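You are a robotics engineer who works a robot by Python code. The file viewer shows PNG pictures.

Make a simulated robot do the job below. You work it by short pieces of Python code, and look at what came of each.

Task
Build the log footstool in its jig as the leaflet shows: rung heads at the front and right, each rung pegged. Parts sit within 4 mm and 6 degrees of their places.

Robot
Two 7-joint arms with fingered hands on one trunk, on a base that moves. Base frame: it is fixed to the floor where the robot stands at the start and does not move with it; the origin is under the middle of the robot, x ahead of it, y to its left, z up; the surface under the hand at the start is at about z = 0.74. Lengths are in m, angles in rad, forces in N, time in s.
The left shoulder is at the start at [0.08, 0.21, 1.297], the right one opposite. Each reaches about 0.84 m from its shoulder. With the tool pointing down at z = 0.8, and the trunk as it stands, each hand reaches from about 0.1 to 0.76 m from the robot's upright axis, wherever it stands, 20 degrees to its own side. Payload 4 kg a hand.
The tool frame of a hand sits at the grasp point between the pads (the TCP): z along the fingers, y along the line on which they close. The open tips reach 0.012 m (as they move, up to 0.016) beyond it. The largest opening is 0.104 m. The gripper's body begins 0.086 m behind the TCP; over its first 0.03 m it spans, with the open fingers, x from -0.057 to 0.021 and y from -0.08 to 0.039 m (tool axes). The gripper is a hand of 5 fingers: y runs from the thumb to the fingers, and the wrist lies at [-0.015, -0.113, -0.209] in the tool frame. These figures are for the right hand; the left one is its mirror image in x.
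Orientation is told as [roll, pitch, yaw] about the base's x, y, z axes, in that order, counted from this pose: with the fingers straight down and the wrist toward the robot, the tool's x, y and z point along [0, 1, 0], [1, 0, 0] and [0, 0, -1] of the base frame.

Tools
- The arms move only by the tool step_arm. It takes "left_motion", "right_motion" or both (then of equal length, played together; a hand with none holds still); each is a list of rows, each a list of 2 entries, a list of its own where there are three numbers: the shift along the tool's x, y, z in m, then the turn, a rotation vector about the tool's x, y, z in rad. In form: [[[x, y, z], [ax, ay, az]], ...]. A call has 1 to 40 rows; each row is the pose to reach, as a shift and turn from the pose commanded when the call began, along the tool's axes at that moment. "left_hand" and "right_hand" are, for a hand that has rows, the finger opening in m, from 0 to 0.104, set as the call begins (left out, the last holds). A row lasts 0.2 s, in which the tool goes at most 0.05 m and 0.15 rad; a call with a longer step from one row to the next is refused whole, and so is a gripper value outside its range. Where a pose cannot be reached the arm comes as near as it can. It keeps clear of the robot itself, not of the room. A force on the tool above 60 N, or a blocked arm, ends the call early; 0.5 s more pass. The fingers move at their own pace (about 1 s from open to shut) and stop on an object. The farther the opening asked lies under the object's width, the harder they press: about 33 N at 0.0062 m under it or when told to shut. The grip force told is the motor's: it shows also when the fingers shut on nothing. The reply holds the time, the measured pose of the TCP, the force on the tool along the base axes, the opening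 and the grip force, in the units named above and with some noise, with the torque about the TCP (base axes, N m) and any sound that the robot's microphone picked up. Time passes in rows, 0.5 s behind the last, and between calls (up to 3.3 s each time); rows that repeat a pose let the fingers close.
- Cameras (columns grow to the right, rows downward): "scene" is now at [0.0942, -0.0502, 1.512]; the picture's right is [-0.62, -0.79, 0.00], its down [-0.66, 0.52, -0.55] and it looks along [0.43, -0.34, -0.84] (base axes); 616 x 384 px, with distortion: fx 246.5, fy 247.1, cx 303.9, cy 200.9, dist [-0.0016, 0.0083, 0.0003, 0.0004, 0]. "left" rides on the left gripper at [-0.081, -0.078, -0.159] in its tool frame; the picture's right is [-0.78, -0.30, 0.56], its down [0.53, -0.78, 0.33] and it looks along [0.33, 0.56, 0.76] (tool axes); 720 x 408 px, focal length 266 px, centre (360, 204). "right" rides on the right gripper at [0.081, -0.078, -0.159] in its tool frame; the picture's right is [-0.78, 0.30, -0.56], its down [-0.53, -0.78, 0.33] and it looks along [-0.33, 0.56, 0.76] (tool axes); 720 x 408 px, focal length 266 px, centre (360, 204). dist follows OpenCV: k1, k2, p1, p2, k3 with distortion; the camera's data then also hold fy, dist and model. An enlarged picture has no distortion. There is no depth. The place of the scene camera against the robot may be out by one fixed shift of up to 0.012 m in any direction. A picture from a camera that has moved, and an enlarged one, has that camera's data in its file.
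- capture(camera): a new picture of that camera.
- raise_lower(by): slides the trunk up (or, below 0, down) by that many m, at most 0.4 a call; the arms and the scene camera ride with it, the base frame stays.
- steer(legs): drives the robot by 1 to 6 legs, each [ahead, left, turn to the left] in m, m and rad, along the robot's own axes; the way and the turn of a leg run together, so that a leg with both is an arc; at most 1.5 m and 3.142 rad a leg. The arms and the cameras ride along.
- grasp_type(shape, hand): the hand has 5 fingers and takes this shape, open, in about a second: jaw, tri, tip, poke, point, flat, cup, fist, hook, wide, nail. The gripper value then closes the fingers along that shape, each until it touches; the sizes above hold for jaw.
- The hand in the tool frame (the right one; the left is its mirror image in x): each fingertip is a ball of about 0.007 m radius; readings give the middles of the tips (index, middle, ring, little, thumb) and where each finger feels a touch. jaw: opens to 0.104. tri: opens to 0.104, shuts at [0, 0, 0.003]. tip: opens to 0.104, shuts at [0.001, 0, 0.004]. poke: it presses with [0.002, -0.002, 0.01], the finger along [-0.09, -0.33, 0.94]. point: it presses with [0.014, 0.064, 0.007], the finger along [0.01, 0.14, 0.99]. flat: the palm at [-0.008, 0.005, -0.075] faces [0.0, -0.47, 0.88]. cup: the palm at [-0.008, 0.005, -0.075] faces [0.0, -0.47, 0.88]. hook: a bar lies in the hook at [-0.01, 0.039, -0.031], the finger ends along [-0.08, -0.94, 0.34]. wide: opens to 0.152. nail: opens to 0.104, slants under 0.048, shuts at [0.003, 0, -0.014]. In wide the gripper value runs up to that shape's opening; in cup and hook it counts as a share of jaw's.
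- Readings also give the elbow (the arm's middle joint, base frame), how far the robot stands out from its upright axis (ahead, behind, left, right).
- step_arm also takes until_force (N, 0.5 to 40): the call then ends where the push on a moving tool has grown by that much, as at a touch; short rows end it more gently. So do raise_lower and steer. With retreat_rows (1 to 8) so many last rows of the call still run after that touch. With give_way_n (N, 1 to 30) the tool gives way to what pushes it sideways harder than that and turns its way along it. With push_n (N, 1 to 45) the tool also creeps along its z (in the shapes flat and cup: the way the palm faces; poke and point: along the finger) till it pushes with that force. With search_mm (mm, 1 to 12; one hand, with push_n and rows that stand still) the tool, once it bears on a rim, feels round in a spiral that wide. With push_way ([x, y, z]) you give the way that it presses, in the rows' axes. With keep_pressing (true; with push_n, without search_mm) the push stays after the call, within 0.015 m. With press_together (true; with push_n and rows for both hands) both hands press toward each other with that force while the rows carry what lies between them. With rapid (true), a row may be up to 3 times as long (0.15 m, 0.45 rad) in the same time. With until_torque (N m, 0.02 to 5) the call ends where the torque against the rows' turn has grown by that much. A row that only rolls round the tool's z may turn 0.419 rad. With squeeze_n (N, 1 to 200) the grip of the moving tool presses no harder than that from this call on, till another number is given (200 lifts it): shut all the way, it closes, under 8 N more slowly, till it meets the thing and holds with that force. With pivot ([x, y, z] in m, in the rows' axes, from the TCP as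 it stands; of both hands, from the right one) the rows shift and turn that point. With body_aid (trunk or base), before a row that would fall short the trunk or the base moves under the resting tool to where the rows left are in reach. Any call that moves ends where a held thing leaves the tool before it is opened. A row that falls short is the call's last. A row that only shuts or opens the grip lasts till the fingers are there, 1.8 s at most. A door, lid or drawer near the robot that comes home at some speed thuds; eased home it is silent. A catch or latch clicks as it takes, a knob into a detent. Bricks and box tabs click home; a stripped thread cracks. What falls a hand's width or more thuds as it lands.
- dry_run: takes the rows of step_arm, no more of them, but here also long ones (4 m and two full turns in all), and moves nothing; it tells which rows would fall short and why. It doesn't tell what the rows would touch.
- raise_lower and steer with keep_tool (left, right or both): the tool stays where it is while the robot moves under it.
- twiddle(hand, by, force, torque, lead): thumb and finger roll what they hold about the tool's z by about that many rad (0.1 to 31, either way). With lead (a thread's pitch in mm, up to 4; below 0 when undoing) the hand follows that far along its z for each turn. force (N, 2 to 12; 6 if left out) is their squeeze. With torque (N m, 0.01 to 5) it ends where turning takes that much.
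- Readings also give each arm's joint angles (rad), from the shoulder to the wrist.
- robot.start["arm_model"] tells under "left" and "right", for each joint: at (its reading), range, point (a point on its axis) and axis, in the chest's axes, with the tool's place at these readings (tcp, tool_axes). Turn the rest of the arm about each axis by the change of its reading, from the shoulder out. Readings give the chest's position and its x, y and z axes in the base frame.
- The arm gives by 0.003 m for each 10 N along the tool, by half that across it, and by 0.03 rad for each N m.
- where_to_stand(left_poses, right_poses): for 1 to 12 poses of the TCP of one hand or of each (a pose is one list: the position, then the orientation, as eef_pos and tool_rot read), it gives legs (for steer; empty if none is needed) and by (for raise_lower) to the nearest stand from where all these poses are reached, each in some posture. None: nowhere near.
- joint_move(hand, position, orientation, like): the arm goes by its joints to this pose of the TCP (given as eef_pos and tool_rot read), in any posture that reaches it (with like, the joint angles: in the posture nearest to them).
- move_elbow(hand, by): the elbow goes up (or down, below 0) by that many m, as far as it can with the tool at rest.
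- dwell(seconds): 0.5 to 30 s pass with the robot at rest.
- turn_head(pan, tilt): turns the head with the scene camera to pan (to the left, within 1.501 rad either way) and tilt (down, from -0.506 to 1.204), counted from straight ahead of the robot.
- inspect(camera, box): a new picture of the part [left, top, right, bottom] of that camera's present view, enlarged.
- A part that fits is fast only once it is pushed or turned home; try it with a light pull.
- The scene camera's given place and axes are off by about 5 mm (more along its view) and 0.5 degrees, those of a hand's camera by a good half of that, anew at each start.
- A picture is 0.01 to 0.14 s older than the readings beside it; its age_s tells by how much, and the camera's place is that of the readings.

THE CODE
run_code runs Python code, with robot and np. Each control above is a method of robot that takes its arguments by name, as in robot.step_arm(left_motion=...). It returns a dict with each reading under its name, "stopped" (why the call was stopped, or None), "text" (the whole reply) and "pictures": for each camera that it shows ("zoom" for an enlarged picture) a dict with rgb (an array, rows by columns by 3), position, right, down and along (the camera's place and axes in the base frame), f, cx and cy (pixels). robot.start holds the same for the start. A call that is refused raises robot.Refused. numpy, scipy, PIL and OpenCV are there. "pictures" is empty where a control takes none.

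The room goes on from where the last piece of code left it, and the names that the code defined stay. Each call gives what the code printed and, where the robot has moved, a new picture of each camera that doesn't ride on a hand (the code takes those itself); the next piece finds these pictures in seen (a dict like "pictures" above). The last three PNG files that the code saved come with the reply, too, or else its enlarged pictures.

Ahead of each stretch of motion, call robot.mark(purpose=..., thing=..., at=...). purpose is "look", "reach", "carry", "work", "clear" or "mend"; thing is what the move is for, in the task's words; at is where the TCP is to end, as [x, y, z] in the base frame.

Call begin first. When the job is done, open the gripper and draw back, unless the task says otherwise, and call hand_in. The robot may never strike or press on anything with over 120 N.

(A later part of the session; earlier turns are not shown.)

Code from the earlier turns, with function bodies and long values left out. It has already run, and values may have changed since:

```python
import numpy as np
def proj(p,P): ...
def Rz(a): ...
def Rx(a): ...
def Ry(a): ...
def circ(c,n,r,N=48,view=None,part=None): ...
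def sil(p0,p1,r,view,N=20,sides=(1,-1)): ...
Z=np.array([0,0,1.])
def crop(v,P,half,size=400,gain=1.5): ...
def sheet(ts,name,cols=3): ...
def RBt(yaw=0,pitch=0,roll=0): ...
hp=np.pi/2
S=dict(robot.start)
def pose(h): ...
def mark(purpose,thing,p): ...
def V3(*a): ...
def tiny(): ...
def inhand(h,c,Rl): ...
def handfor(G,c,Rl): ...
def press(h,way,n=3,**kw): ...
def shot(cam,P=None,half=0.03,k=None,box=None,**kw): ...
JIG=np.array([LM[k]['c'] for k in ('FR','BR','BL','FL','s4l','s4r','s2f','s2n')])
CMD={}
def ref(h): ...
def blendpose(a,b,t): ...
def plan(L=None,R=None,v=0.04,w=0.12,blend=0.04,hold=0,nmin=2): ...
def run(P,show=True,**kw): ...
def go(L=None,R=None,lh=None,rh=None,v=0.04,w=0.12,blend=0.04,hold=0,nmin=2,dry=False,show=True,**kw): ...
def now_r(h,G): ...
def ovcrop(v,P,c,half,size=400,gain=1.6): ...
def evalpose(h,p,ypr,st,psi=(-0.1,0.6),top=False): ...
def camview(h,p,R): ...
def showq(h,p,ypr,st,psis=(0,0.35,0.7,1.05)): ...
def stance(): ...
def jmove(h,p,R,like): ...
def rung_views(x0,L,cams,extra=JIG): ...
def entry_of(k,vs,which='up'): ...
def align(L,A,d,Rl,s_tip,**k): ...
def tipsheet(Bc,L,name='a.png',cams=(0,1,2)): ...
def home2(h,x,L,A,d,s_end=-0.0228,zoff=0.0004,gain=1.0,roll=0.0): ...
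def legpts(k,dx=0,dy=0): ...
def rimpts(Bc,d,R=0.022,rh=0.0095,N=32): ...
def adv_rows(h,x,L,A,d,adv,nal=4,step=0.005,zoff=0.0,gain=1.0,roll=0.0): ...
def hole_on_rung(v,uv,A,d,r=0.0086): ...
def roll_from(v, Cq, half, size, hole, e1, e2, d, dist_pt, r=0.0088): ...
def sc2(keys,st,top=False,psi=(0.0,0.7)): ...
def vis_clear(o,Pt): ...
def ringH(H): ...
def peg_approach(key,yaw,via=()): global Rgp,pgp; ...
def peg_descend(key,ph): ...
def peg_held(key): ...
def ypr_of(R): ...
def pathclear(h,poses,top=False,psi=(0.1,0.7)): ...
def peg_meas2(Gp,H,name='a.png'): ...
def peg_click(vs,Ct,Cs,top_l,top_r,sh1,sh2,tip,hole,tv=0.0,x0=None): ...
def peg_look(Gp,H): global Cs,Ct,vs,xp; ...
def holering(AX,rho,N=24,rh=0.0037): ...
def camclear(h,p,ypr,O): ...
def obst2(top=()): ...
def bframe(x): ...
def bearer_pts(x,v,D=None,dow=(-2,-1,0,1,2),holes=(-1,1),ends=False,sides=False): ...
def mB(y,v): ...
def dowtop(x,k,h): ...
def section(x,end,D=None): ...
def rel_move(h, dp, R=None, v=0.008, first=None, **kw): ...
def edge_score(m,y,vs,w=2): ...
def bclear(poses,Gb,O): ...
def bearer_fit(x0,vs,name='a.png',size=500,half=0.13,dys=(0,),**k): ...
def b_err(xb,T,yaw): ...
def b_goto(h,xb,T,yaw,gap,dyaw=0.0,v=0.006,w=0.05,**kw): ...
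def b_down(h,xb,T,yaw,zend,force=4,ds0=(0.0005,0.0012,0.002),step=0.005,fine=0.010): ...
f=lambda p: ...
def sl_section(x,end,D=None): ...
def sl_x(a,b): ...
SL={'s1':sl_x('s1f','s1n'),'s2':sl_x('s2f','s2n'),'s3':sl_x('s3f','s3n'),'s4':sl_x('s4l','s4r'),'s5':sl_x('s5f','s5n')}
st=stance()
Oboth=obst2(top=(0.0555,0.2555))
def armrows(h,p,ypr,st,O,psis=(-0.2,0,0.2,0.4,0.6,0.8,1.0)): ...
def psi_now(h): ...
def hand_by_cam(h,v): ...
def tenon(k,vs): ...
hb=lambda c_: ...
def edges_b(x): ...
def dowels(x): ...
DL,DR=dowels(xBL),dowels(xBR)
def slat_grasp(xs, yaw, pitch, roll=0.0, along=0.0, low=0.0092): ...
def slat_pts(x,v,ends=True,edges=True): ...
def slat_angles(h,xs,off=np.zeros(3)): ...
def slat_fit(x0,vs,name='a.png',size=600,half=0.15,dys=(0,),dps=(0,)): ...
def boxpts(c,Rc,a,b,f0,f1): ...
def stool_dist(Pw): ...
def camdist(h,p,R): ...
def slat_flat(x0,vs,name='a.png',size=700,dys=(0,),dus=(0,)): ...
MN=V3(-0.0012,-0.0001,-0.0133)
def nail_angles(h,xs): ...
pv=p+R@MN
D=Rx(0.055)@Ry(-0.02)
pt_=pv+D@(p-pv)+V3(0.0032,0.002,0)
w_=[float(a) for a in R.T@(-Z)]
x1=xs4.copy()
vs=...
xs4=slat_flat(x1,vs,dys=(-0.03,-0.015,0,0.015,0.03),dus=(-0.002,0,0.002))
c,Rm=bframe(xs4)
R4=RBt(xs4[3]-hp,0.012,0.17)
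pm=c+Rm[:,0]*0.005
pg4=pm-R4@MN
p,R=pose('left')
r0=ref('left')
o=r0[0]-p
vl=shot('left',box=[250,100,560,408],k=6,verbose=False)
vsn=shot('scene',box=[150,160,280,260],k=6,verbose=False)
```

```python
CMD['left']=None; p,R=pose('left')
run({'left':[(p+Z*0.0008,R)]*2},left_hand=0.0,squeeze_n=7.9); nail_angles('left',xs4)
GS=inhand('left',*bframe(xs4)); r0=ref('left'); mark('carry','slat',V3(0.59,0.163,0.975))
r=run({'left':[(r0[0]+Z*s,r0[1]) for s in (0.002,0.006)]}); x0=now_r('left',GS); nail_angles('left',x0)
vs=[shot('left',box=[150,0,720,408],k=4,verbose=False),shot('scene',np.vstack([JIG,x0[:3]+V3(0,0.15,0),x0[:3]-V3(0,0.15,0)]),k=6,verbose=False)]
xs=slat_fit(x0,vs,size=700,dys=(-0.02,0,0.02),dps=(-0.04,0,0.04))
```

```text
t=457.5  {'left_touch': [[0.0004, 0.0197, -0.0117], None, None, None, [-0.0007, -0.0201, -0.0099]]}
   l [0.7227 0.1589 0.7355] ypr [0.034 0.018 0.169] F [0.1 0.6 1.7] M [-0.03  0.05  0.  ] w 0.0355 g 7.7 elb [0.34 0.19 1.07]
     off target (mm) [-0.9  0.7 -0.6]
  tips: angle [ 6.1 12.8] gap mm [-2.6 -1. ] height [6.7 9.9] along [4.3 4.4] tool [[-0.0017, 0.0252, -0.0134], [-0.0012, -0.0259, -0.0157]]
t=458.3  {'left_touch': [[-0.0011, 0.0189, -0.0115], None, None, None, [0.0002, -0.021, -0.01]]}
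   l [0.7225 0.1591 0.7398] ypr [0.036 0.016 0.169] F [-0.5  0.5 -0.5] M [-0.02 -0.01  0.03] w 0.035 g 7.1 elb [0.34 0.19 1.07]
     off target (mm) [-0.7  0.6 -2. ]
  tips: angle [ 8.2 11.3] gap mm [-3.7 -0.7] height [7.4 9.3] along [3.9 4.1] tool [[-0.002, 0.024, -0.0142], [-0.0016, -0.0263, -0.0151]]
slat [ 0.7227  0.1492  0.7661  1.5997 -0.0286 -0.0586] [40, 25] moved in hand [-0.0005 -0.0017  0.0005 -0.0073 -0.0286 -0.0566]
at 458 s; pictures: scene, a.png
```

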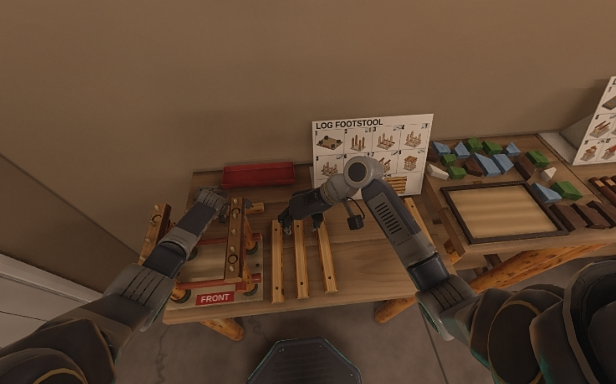

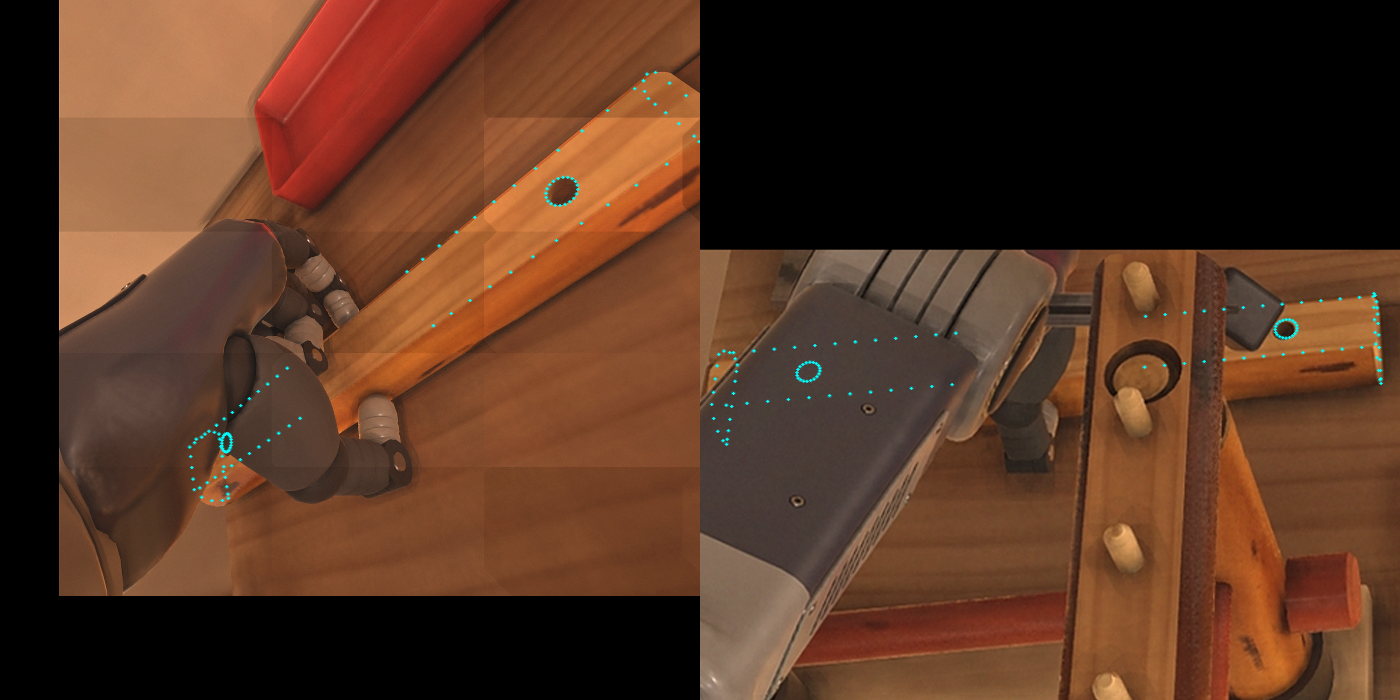

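```python
r0=ref('left'); r=run({'left':[(r0[0]+V3(0.1*s,0,s),r0[1]) for s in (0.003,0.009,0.016,0.02)]}); x0=now_r('left',GS); nail_angles('left',x0)
vs=[shot('left',box=[150,0,720,408],k=4,verbose=False),shot('scene',np.vstack([JIG,x0[:3]+V3(0,0.15,0),x0[:3]-V3(0,0.15,0)]),k=6,verbose=False)]
xs=slat_fit(x0,vs,size=700,dys=(-0.02,0,0.02),dps=(-0.12,-0.09,-0.06,-0.03,0,0.03))
```

```text
t=459.4  {'left_touch': [[-0.0013, 0.0188, -0.012], None, None, None, [0.0004, -0.0212, -0.0099]]}
   l [0.7243 0.1589 0.7613] ypr [0.037 0.014 0.168] F [-0.7 -0.1 -1.9] M [ 0.01  0.01 -0.04] w 0.035 g 7.7 elb [0.33 0.2  1.06]
     off target (mm) [-0.5  0.   0.5]
  tips: angle [ 8.2 11.3] gap mm [-3.7 -0.7] height [7.4 9.3] along [3.9 4.1] tool [[-0.002, 0.024, -0.0142], [-0.0016, -0.0263, -0.0151]]
slat [ 0.7237  0.1488  0.7868  1.6147 -0.0414 -0.0187] [51, 26] moved in hand [-0.0013 -0.0019 -0.0003  0.0067 -0.0424 -0.0147]
at 459 s; pictures: scene, a.png
```

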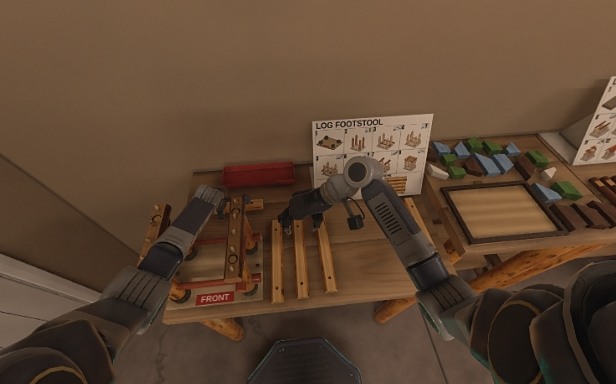

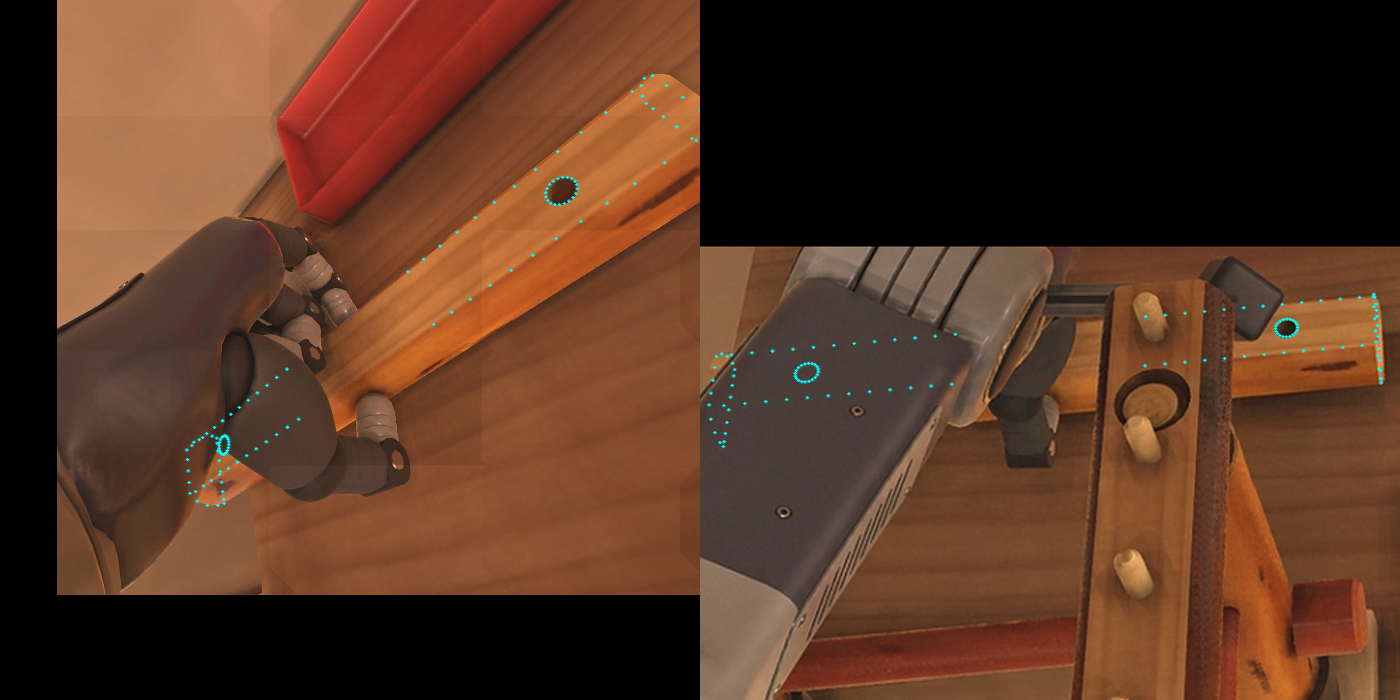

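```python
GS=inhand('left',*bframe(xs)); ZD=0.9763+0.019
def slat_target(i): T=(DL[i]+DR[i])/2*V3(1,1,0); dd=DL[i]-DR[i]; return T,np.arctan2(dd[1],dd[0])
T4,yw4=slat_target(4); hs=lambda c_: handfor(GS,V3(*c_),Rz(yw4))
p,R=ref('left'); pe,Re=hs((T4[0],T4[1],ZD+0.02+0.008)); print(pe,ypr_of(Re))
W=[(p+V3(0.004,0.002,0.09),Re,0.03),(hs((0.70,0.152,1.045))[0],Re,0.05),(hs((T4[0]+0.012,T4[1],1.04))[0],Re,0.012),(pe,Re)]
Pl=plan(L=W,v=0.025)['left']
for p_,R_ in Pl[::2]: print(np.round(p_,3),camdist('left',p_,R_),armrows('left',p_,ypr_of(R_),st,Oboth,psis=(0.1,0.4,0.7)))
r=go(L=W+[(pe-Z*0.027,Re)],dry=True); showq('left',pe,ypr_of(Re),st); tiny()
```

```text
[0.5901 0.1651 0.9974] [0.0002 0.0324 0.1265]
[0.725 0.159 0.766] (0.0246, 0.0309) q4 0.66 0.016 0.018 0.019 hand [0.012, 0.012, 0.054, 0.019]
[0.726 0.16  0.803] (0.0159, 0.0273) q4 0.81 0.036 0.038 0.036 hand [0.002, 0.019, 0.052, 0.037]
[0.727 0.161 0.85 ] (0.0317, 0.0406) q4 0.97 0.058 0.047 0.043 hand [0.026, 0.048, 0.063, 0.063]
[0.721 0.161 0.897] (0.0572, 0.0685) q4 1.12 0.067 0.052 0.054 hand [0.051, 0.081, 0.079, 0.082]
[0.713 0.161 0.944] (0.0934, 0.1065) q4 1.25 0.076 0.058 0.066 hand [0.085, 0.122, 0.099, 0.106]
[0.703 0.161 0.99 ] (0.1356, 0.1486) q4 1.37 0.082 0.063 0.078 hand [0.124, 0.164, 0.119, 0.138]
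[0.666 0.162 1.016] (0.1601, 0.1723) q4 1.56 0.087 0.067 0.085 hand [0.144, 0.188, 0.113, 0.153]
[0.618 0.164 1.015] (0.159, 0.1712) q4 1.76 0.097 0.077 0.094 hand [0.143, 0.187, 0.093, 0.15]
[0.592 0.165 1.001] (0.1447, 0.1568) q4 1.84 0.104 0.087 0.098 hand [0.129, 0.173, 0.077, 0.138]
dry 13 rows: every row is in reach
left 
   psi 0 [ 0.09  0.35  0.    1.85 -0.05 -1.58 -0.15] [0.25 0.13 1.02] 0.43
   psi 0.35 [ 0.74  0.47 -0.81  1.85  0.16 -1.56  0.13] [0.25 0.22 1.03] 0.44
   psi 0.7 [ 1.    0.71 -1.24  1.85  0.36 -1.49  0.4 ] [0.26 0.3  1.07] 0.52
   psi 1.05 [ 1.07  0.98 -1.5   1.85  0.54 -1.37  0.65] [0.27 0.35 1.14] 0.64
at 459 s; pictures: scene, t.png
```

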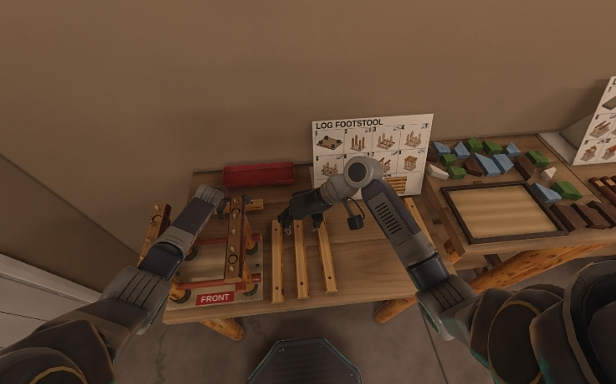

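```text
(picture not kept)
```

```python
mark('carry','slat',pe-Z*0.027); run({'left':Pl}); x0=now_r('left',GS); nail_angles('left',x0)
def sviews(c,lbox=[150,0,720,408],rbox=[200,0,620,260]):
    return [shot('left',box=lbox,k=4,verbose=False),shot('scene',np.vstack([JIG,c+V3(0.03,0.15,0),c+V3(0.03,-0.15,0),V3(0.38,0.28,0.99)]),k=6,verbose=False),shot('right',box=rbox,k=5,verbose=False)]
def s_err(xs,i):
    c,Rm=bframe(xs); a=Rm[:,0]*np.sign(Rm[1,0]); out=[np.round((c+a*k*0.1-Rm[:,2]*0.02-(D_[i]+Z*0.019))*1000,1) for k,D_ in ((1,DL),(-1,DR))]
    print('  hole bottoms minus dowel tips (mm): left',out[0],'right',out[1],'pitch %.3f roll %.3f'%(xs[4],xs[5])); return out
vs=sviews(x0[:3],rbox=[0,0,620,408]); print([len(v['M']['obs']) for v in vs])
xs=slat_fit(x0,vs,size=530,dys=(-0.02,0,0.02),dps=(-0.03,0,0.03)); s_err(xs,4)
```

```text
t=463.3  {'left_touch': [[-0.0009, 0.0206, -0.012], None, None, None, [0.0014, -0.0201, -0.0108]]}
   l [0.5898 0.1645 0.9969] ypr [-0.003  0.031  0.133] F [ 1.1  0.1 -1.9] M [0.03 0.04 0.01] w 0.0344 g 7.8 elb [0.25 0.23 1.03]
     off target (mm) [-0.3 -0.6 -0.5]
  tips: angle [ 5.8 12.8] gap mm [-2.7 -2.1] height [6.5 9.7] along [4.6 5.9] tool [[-0.0025, 0.0239, -0.0136], [-0.0014, -0.026, -0.015]]
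[2, 4, 6]
slat [ 0.5893  0.1558  1.0222  1.5408 -0.0452  0.0233] [44, 40, 71] moved in hand [ 0.0001  0.0004 -0.0005 -0.0343 -0.0387  0.0247]
  hole bottoms minus dowel tips (mm): left [ 3.1 -0.8 11.2] right [-4.5  2.   2.2] pitch -0.045 roll 0.023
at 463 s; pictures: scene, a.png
```

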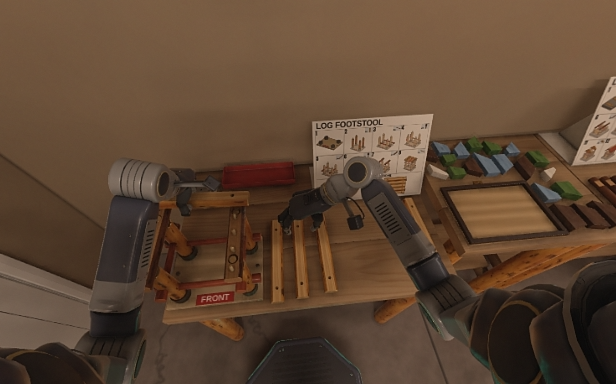

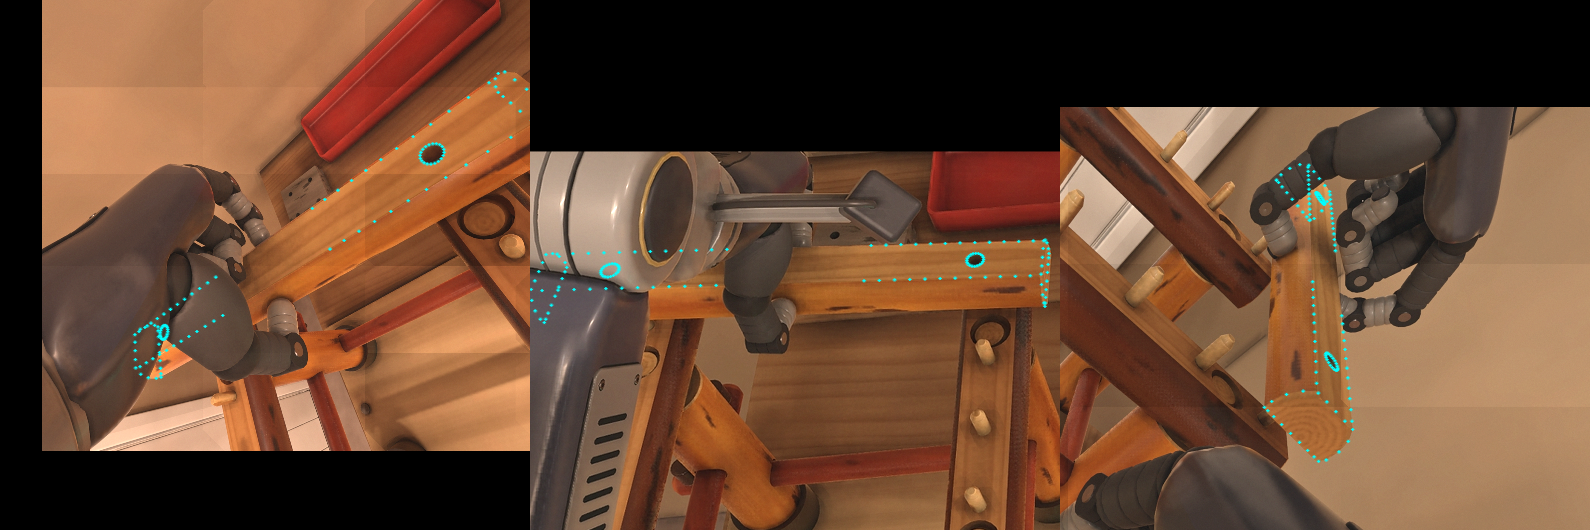

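```python
def s_goto(h,xs,i,gap,pitch=0.0,v=0.004,w=0.02,shift=np.zeros(3),**kw):
    T,yw=slat_target(i); c,Rm=bframe(xs); D=Rz(yw)@Ry(pitch)@Rm.T; r0=ref(h); p,R=pose(h); tgt=T+Z*(ZD+0.02+gap)+shift
    return go(**{h[0].upper():[(tgt+D@(p-c)+(r0[0]-p),D@r0[1])]},v=v,w=w,nmin=3,**kw)
GS=inhand('left',*bframe(xs)); s_goto('left',xs,4,0.0045,pitch=0.006)
x0=now_r('left',GS); nail_angles('left',x0); vs=sviews(x0[:3],rbox=[250,0,620,260])
xs=slat_fit(x0,vs,name='b.png',size=530,dys=(-0.01,0,0.01),dps=(-0.02,0,0.02)); s_err(xs,4)
def dpts(D_,i,v): b=D_[i]; return np.vstack([sil(b+Z*0.002,b+Z*0.015,0.004,v,6)[0],circ(b+Z*0.019,Z,0.0023,10)[0]])
sheet([ovcrop(vs[2],np.vstack([slat_pts(xs,vs[2])[0],sl_section(xs,1)[::2],sl_section(xs,-1)[::2]]+[dpts(D_,i,vs[2]) for D_ in (DL,DR) for i in (3,4)]),D0+Z*0.025,0.05,600,2.0) for D0 in (DR[4],DL[4])],'a.png')
```

```text
t=464.8  {'left_touch': [[-0.0015, 0.0202, -0.0124], None, None, None, [0.0008, -0.0198, -0.0103]]}
   l [0.5891 0.1633 0.9949] ypr [0.03  0.005 0.077] F [-0.2  0.2 -0.6] M [ 0.01  0.02 -0.03] w 0.0344 g 7.7 elb [0.24 0.23 1.03]
     off target (mm) [-1.3 -0.6  0.5]
  tips: angle [ 8.  12.2] gap mm [-2.5 -2.2] height [7.5 9.4] along [4.5 4.2] tool [[-0.0025, 0.0239, -0.0136], [-0.0014, -0.026, -0.015]]
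slat [0.5883 0.1561 1.0214 1.5727 0.0091 0.0025] [49, 41, 58] moved in hand [ 0.0001  0.0001  0.0008 -0.0026 -0.001   0.0067]
  hole bottoms minus dowel tips (mm): left [-0.7 -1.4  5. ] right [-1.9  1.   6.9] pitch 0.009 roll 0.003
at 465 s; pictures: scene, b.png, a.png
```

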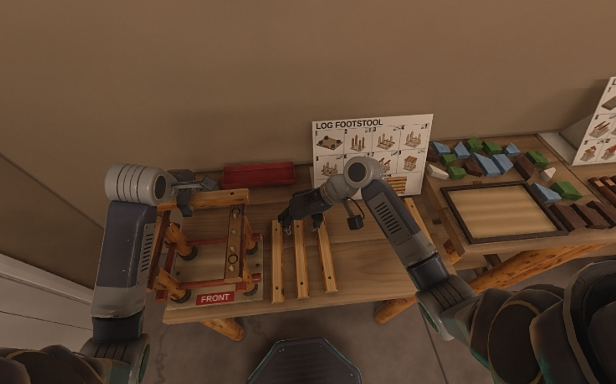

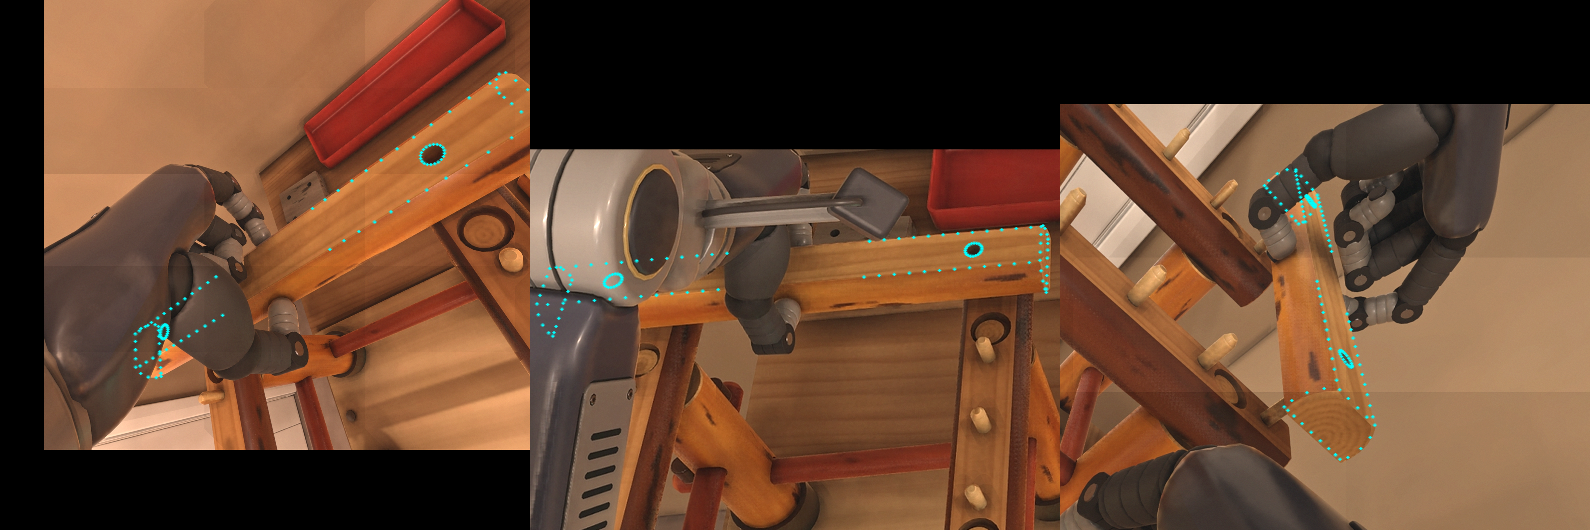

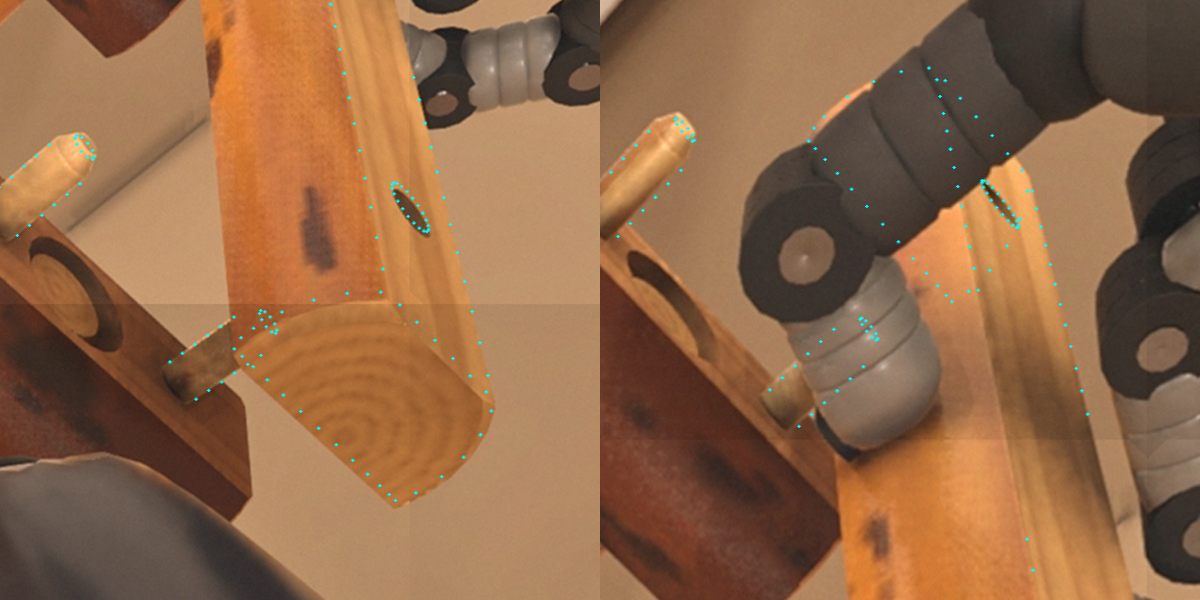

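```python
def s_down(h,xs,i,zend,force=3,shift=np.zeros(3),dyaw=0.0,pitch=0.0,fine=0.013):
    T,yw=slat_target(i); c,Rm=bframe(xs); D=Rz(yw+dyaw)@Ry(pitch)@Rm.T; r0=ref(h); p,R=pose(h); tgt=V3(T[0],T[1],c[2])+shift
    p1=tgt+D@(p-c)+(r0[0]-p); R1=D@r0[1]; tot=c[2]-zend; ds=[0.0004,0.001,0.002]
    while ds[-1]<tot-1e-6: ds.append(min(tot,ds[-1]+(0.0024 if (ds[-1]<fine or ds[-1]>tot-0.005) else 0.004)))
    ps=[]
    for j,s in enumerate(ds):
        b=blendpose(r0,(p1,R1),min(1,(j+1)/2)); ps.append((b[0]-Z*s,b[1]))
    return run({h:ps},until_force=force)
GS=inhand('left',*bframe(xs)); mark('carry','slat',pose('left')[0]-Z*0.026)
r=s_down('left',xs,4,0.9963-0.002,force=4,shift=V3(-0.0003,0,0),dyaw=0.003)
x0=now_r('left',GS); nail_angles('left',x0); vs=sviews(x0[:3],rbox=[250,0,620,260])
xs=slat_fit(x0,vs,name='b.png',size=530,dys=(0,),dps=(-0.04,-0.02,0,0.02,0.04)); s_err(xs,4)
sheet([crop(vs[2],D0+Z*0.015,0.05,600,2.0) for D0 in (DR[4],DL[4])],'a.png')
```

```text
t=467.8 STOPPED: stopped in row 12 (left hand): the force on the tool changed by as much as was asked; the commanded pose now lies on the row's line, as far along as the tool got {'left_touch': [[-0.0013, 0.0194, -0.0114], None, None, None, [0.001, -0.0203, -0.0097]], 'stopped in row 12 (left hand)': "the force on the tool changed by as much as was asked; the commanded pose now lies on the row's line, as far along as the tool got"}
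   l [0.5902 0.1639 0.9707] ypr [0.041 0.006 0.085] F [ 0.1  0.3 -0.6] M [ 0.01  0.02 -0.01] w 0.0344 g 7.8 elb [0.23 0.21 1.02]
     off target (mm) [-0.6  0.1  3.1]
  tips: angle [ 5.2 10. ] gap mm [-1.9 -2.4] height [6.4 8.4] along [5.  4.1] tool [[-0.002, 0.0246, -0.0131], [-0.0014, -0.026, -0.015]]
slat [0.5896 0.1565 0.9975 1.5827 0.0036 0.0126] [50, 41, 56] moved in hand [ 0.0001 -0.      0.0003 -0.0011  0.0025  0.0089]
  hole bottoms minus dowel tips (mm): left [ -0.6  -0.9 -18.4] right [  0.2   1.5 -17.6] pitch 0.004 roll 0.013
at 468 s; pictures: scene, b.png, a.png
```

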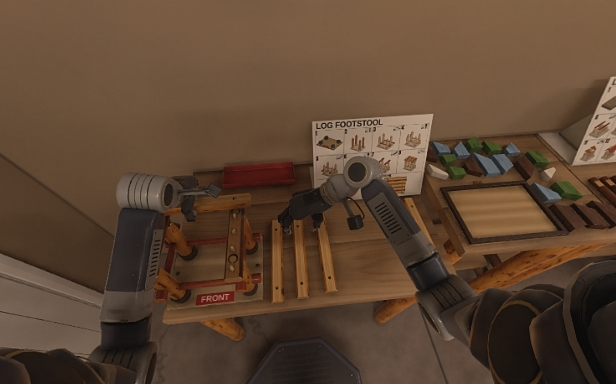

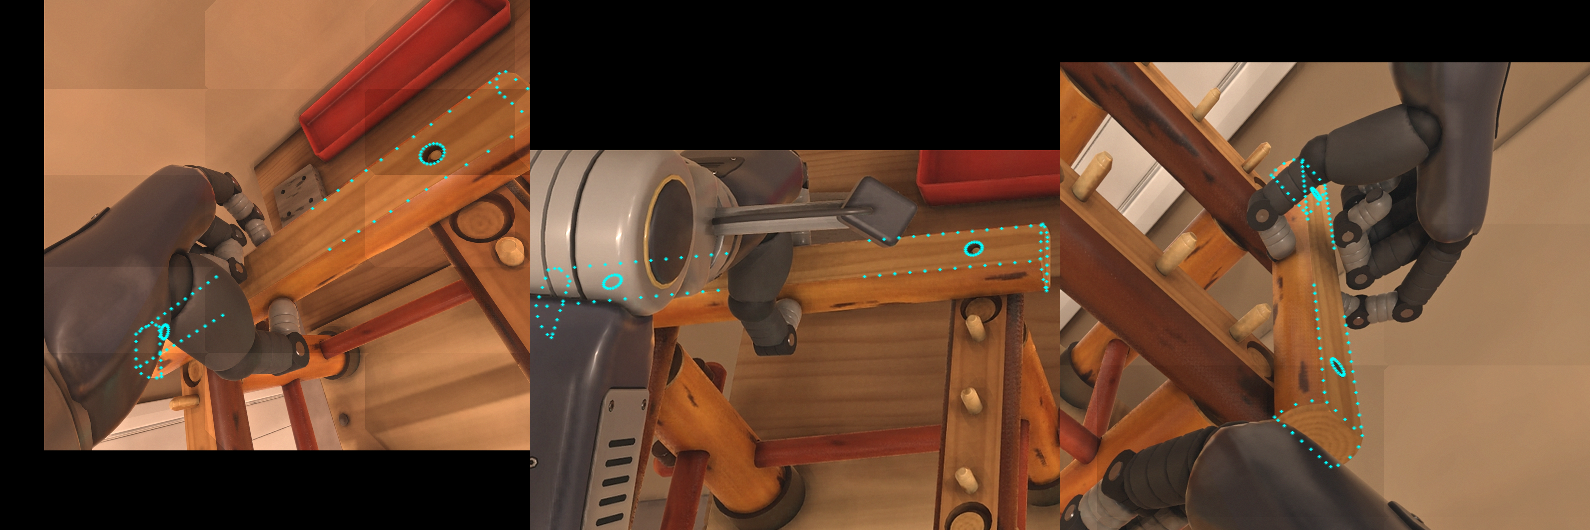

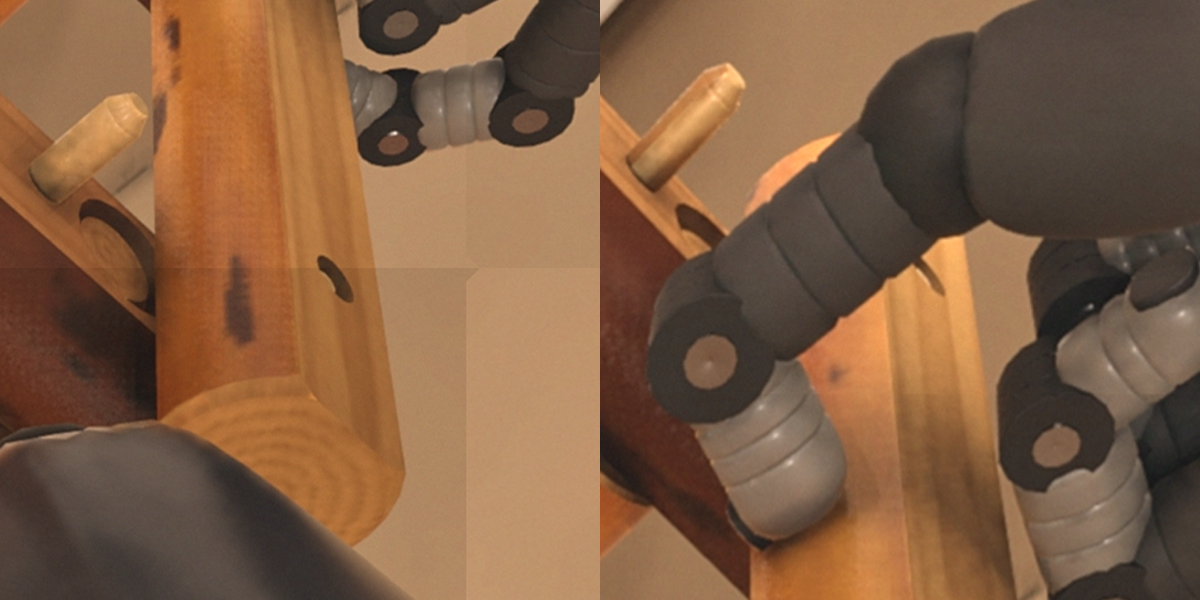

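```python
mark('work','slat',pose('left')[0]-Z*0.001); CMD['left']=None
press('left',-Z,n=4,push_n=8); CMD['left']=None
vs=sviews(xs[:3],rbox=[250,0,620,260]); xs=slat_fit(xs,vs,name=None); s_err(xs,4)
sheet([crop(vs[2],DR[4]+V3(0,-0.02,0.005),0.03,500,2.4),crop(vs[1],DR[4]+Z*0.015,0.03,500,2.0),crop(vs[0],DR[4]+Z*0.015,0.03,500,2.0)],'a.png')
```

```text
t=468.7  {'left_mean force': [-0.82, 0.16, 4.54], 'left_touch': [[-0.0012, 0.0197, -0.0122], None, None, None, [0.0014, -0.0201, -0.01]]}
   l [0.5914 0.1643 0.9695] ypr [0.04  0.003 0.088] F [-0.2 -0.9  7.1] M [-0.    0.07  0.01] w 0.0347 g 7.8 elb [0.23 0.21 1.02]
slat [ 0.5911  0.1561  0.9955  1.593  -0.0052 -0.0004] [31, 31, 30] moved in hand [ 0.0015 -0.0004 -0.002   0.0103 -0.0088 -0.013 ]
  hole bottoms minus dowel tips (mm): left [  0.1  -1.2 -19.5] right [  3.    1.3 -20.5] pitch -0.005 roll -0.000
at 469 s; pictures: scene, a.png
```

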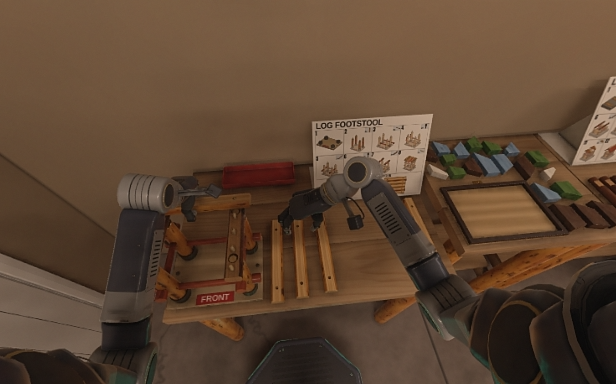

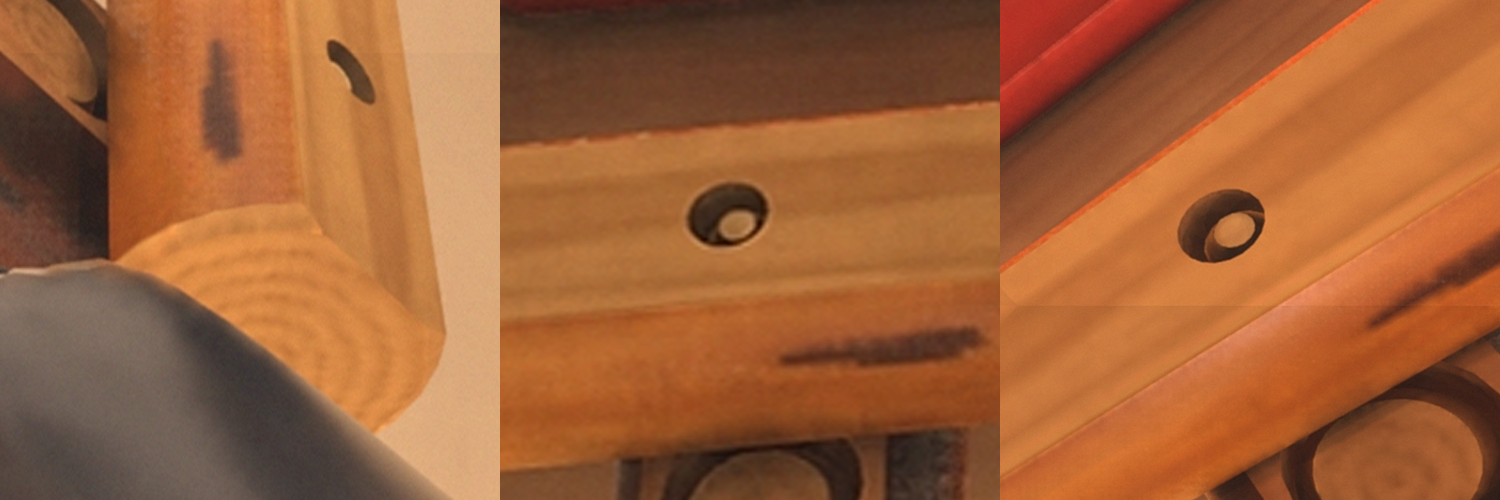

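```python
res_=[]; Pv=np.array([[u_,v_,z_] for u_ in (0.406,0.544) for v_ in (0.056,0.256) for z_ in (0.995,1.025)])
for u_ in (0.44,0.48,0.52):
  for v_ in (0.38,0.41):
    for z_ in (0.92,0.95,0.98):
      for yaw in (-0.6,-0.8,-1.0,-1.2):
        for pt_ in (-0.15,-0.3,-0.45):
          for rl in (-0.3,0,0.2):
            cv=camview('left',V3(u_,v_,z_),RBt(yaw,pt_,rl)); uv=proj(cv,Pv)
            if (uv[:,0]>700).any() or (uv[:,1]<15).any() or (uv[:,1]>390).any() or ((uv[:,0]<385)&(uv[:,1]>140)).any() or cv['position'][2]<1.075: continue
            e=evalpose('left',(u_,v_,z_),(yaw,pt_,rl),st,psi=(0.1,0.7),top=True)
            if e is None or e[1]<0.6 or e[0]<0.08: continue
            res_.append((np.round(cv['position'],3).tolist(),(u_,v_,z_,yaw,pt_,rl),np.round(uv[[1,3,5,7]]).tolist(),np.round(e[:3],2)))
res_.sort(key=lambda t:-t[0][0]); print(len(res_))
for r_ in res_[:12]: print(r_)
vsn=shot('scene',box=[190,190,350,320],k=6,verbose=False); vr=shot('right',box=[60,60,460,408],k=4,verbose=False)
G_=np.array([(u_,v_,0.760) for v_ in (0.0,0.01,0.02) for u_ in np.arange(0.44,0.60,0.01)])
sheet([ovcrop(v,G_,V3(0.52,0.0,0.76),0.09,600,1.9) for v in (vsn,vr)],'a.png')
```

```text
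0
at 469 s; pictures: a.png
```

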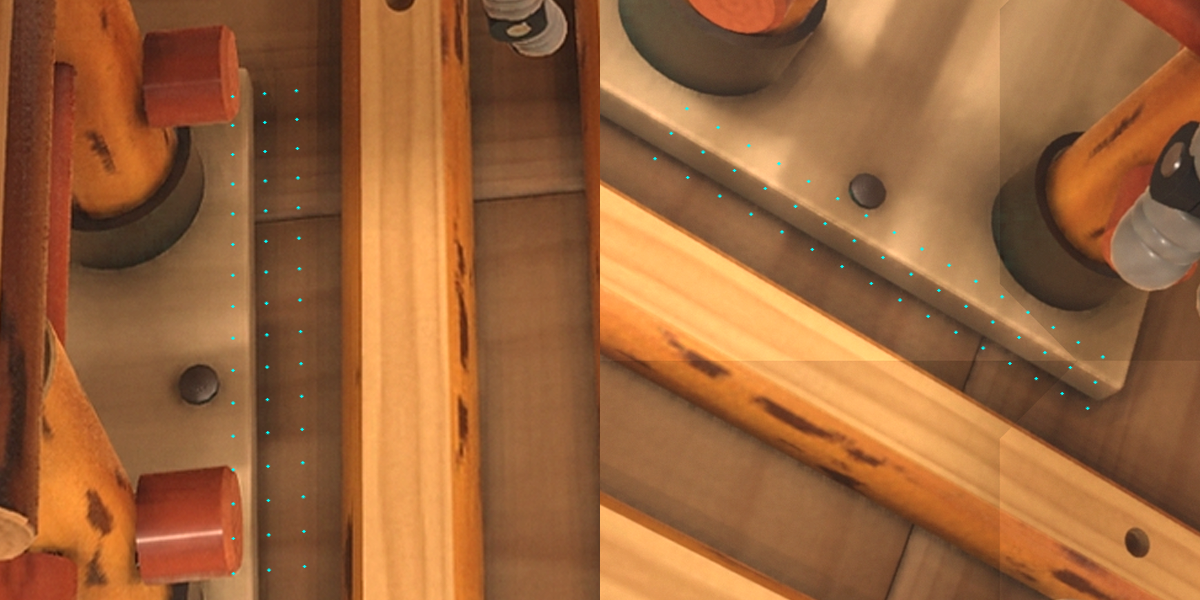

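```python
import inspect as _i
tiny()
```

```text
at 469 s; pictures: t.png
```

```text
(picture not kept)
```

```python
tiny()
```

```text
at 469 s; pictures: t.png
```

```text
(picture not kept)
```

```python
from PIL import Image
ims=[robot.capture(camera=c)['pictures'][c]['rgb'] for c in ('scene','left','right')]
Image.fromarray(ims[0]).resize((1232,768),Image.LANCZOS).save('a.png')
Image.fromarray(np.vstack([ims[1],ims[2]])).resize((1080,1224),Image.LANCZOS).save('b.png')
print(pose('left'),pose('right'),stance()); print({k:S[k] for k in S if 'joint' in k})
```

```text
(array([0.5914, 0.1643, 0.9695]), array([[-0.0396,  0.9992, -0.0065],
       [ 0.9953,  0.04  ,  0.0877],
       [ 0.0879, -0.003 , -0.9961]])) (array([ 0.5172, -0.1108,  0.9354]), array([[-0.9998,  0.0197,  0.0013],
       [ 0.0197,  0.9933,  0.1138],
       [ 0.001 ,  0.1138, -0.9935]])) (0.09115942195616882, -0.08341588451018883, 0.001713723351885743, 1.3069999999999997)
{'left_joint angles': [0.824, 0.386, -0.892, 1.833, 0.129, -1.44, 0.166], 'right_joint angles': [0.518, 0.471, -0.876, 1.543, 1.052, -1.489, -1.075], "left joints allow a turn about the tool's z of": [3.491, -1.222], "right joints allow a turn about the tool's z of": [2.443, -2.443]}
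at 469 s; pictures: a.png, b.png
```

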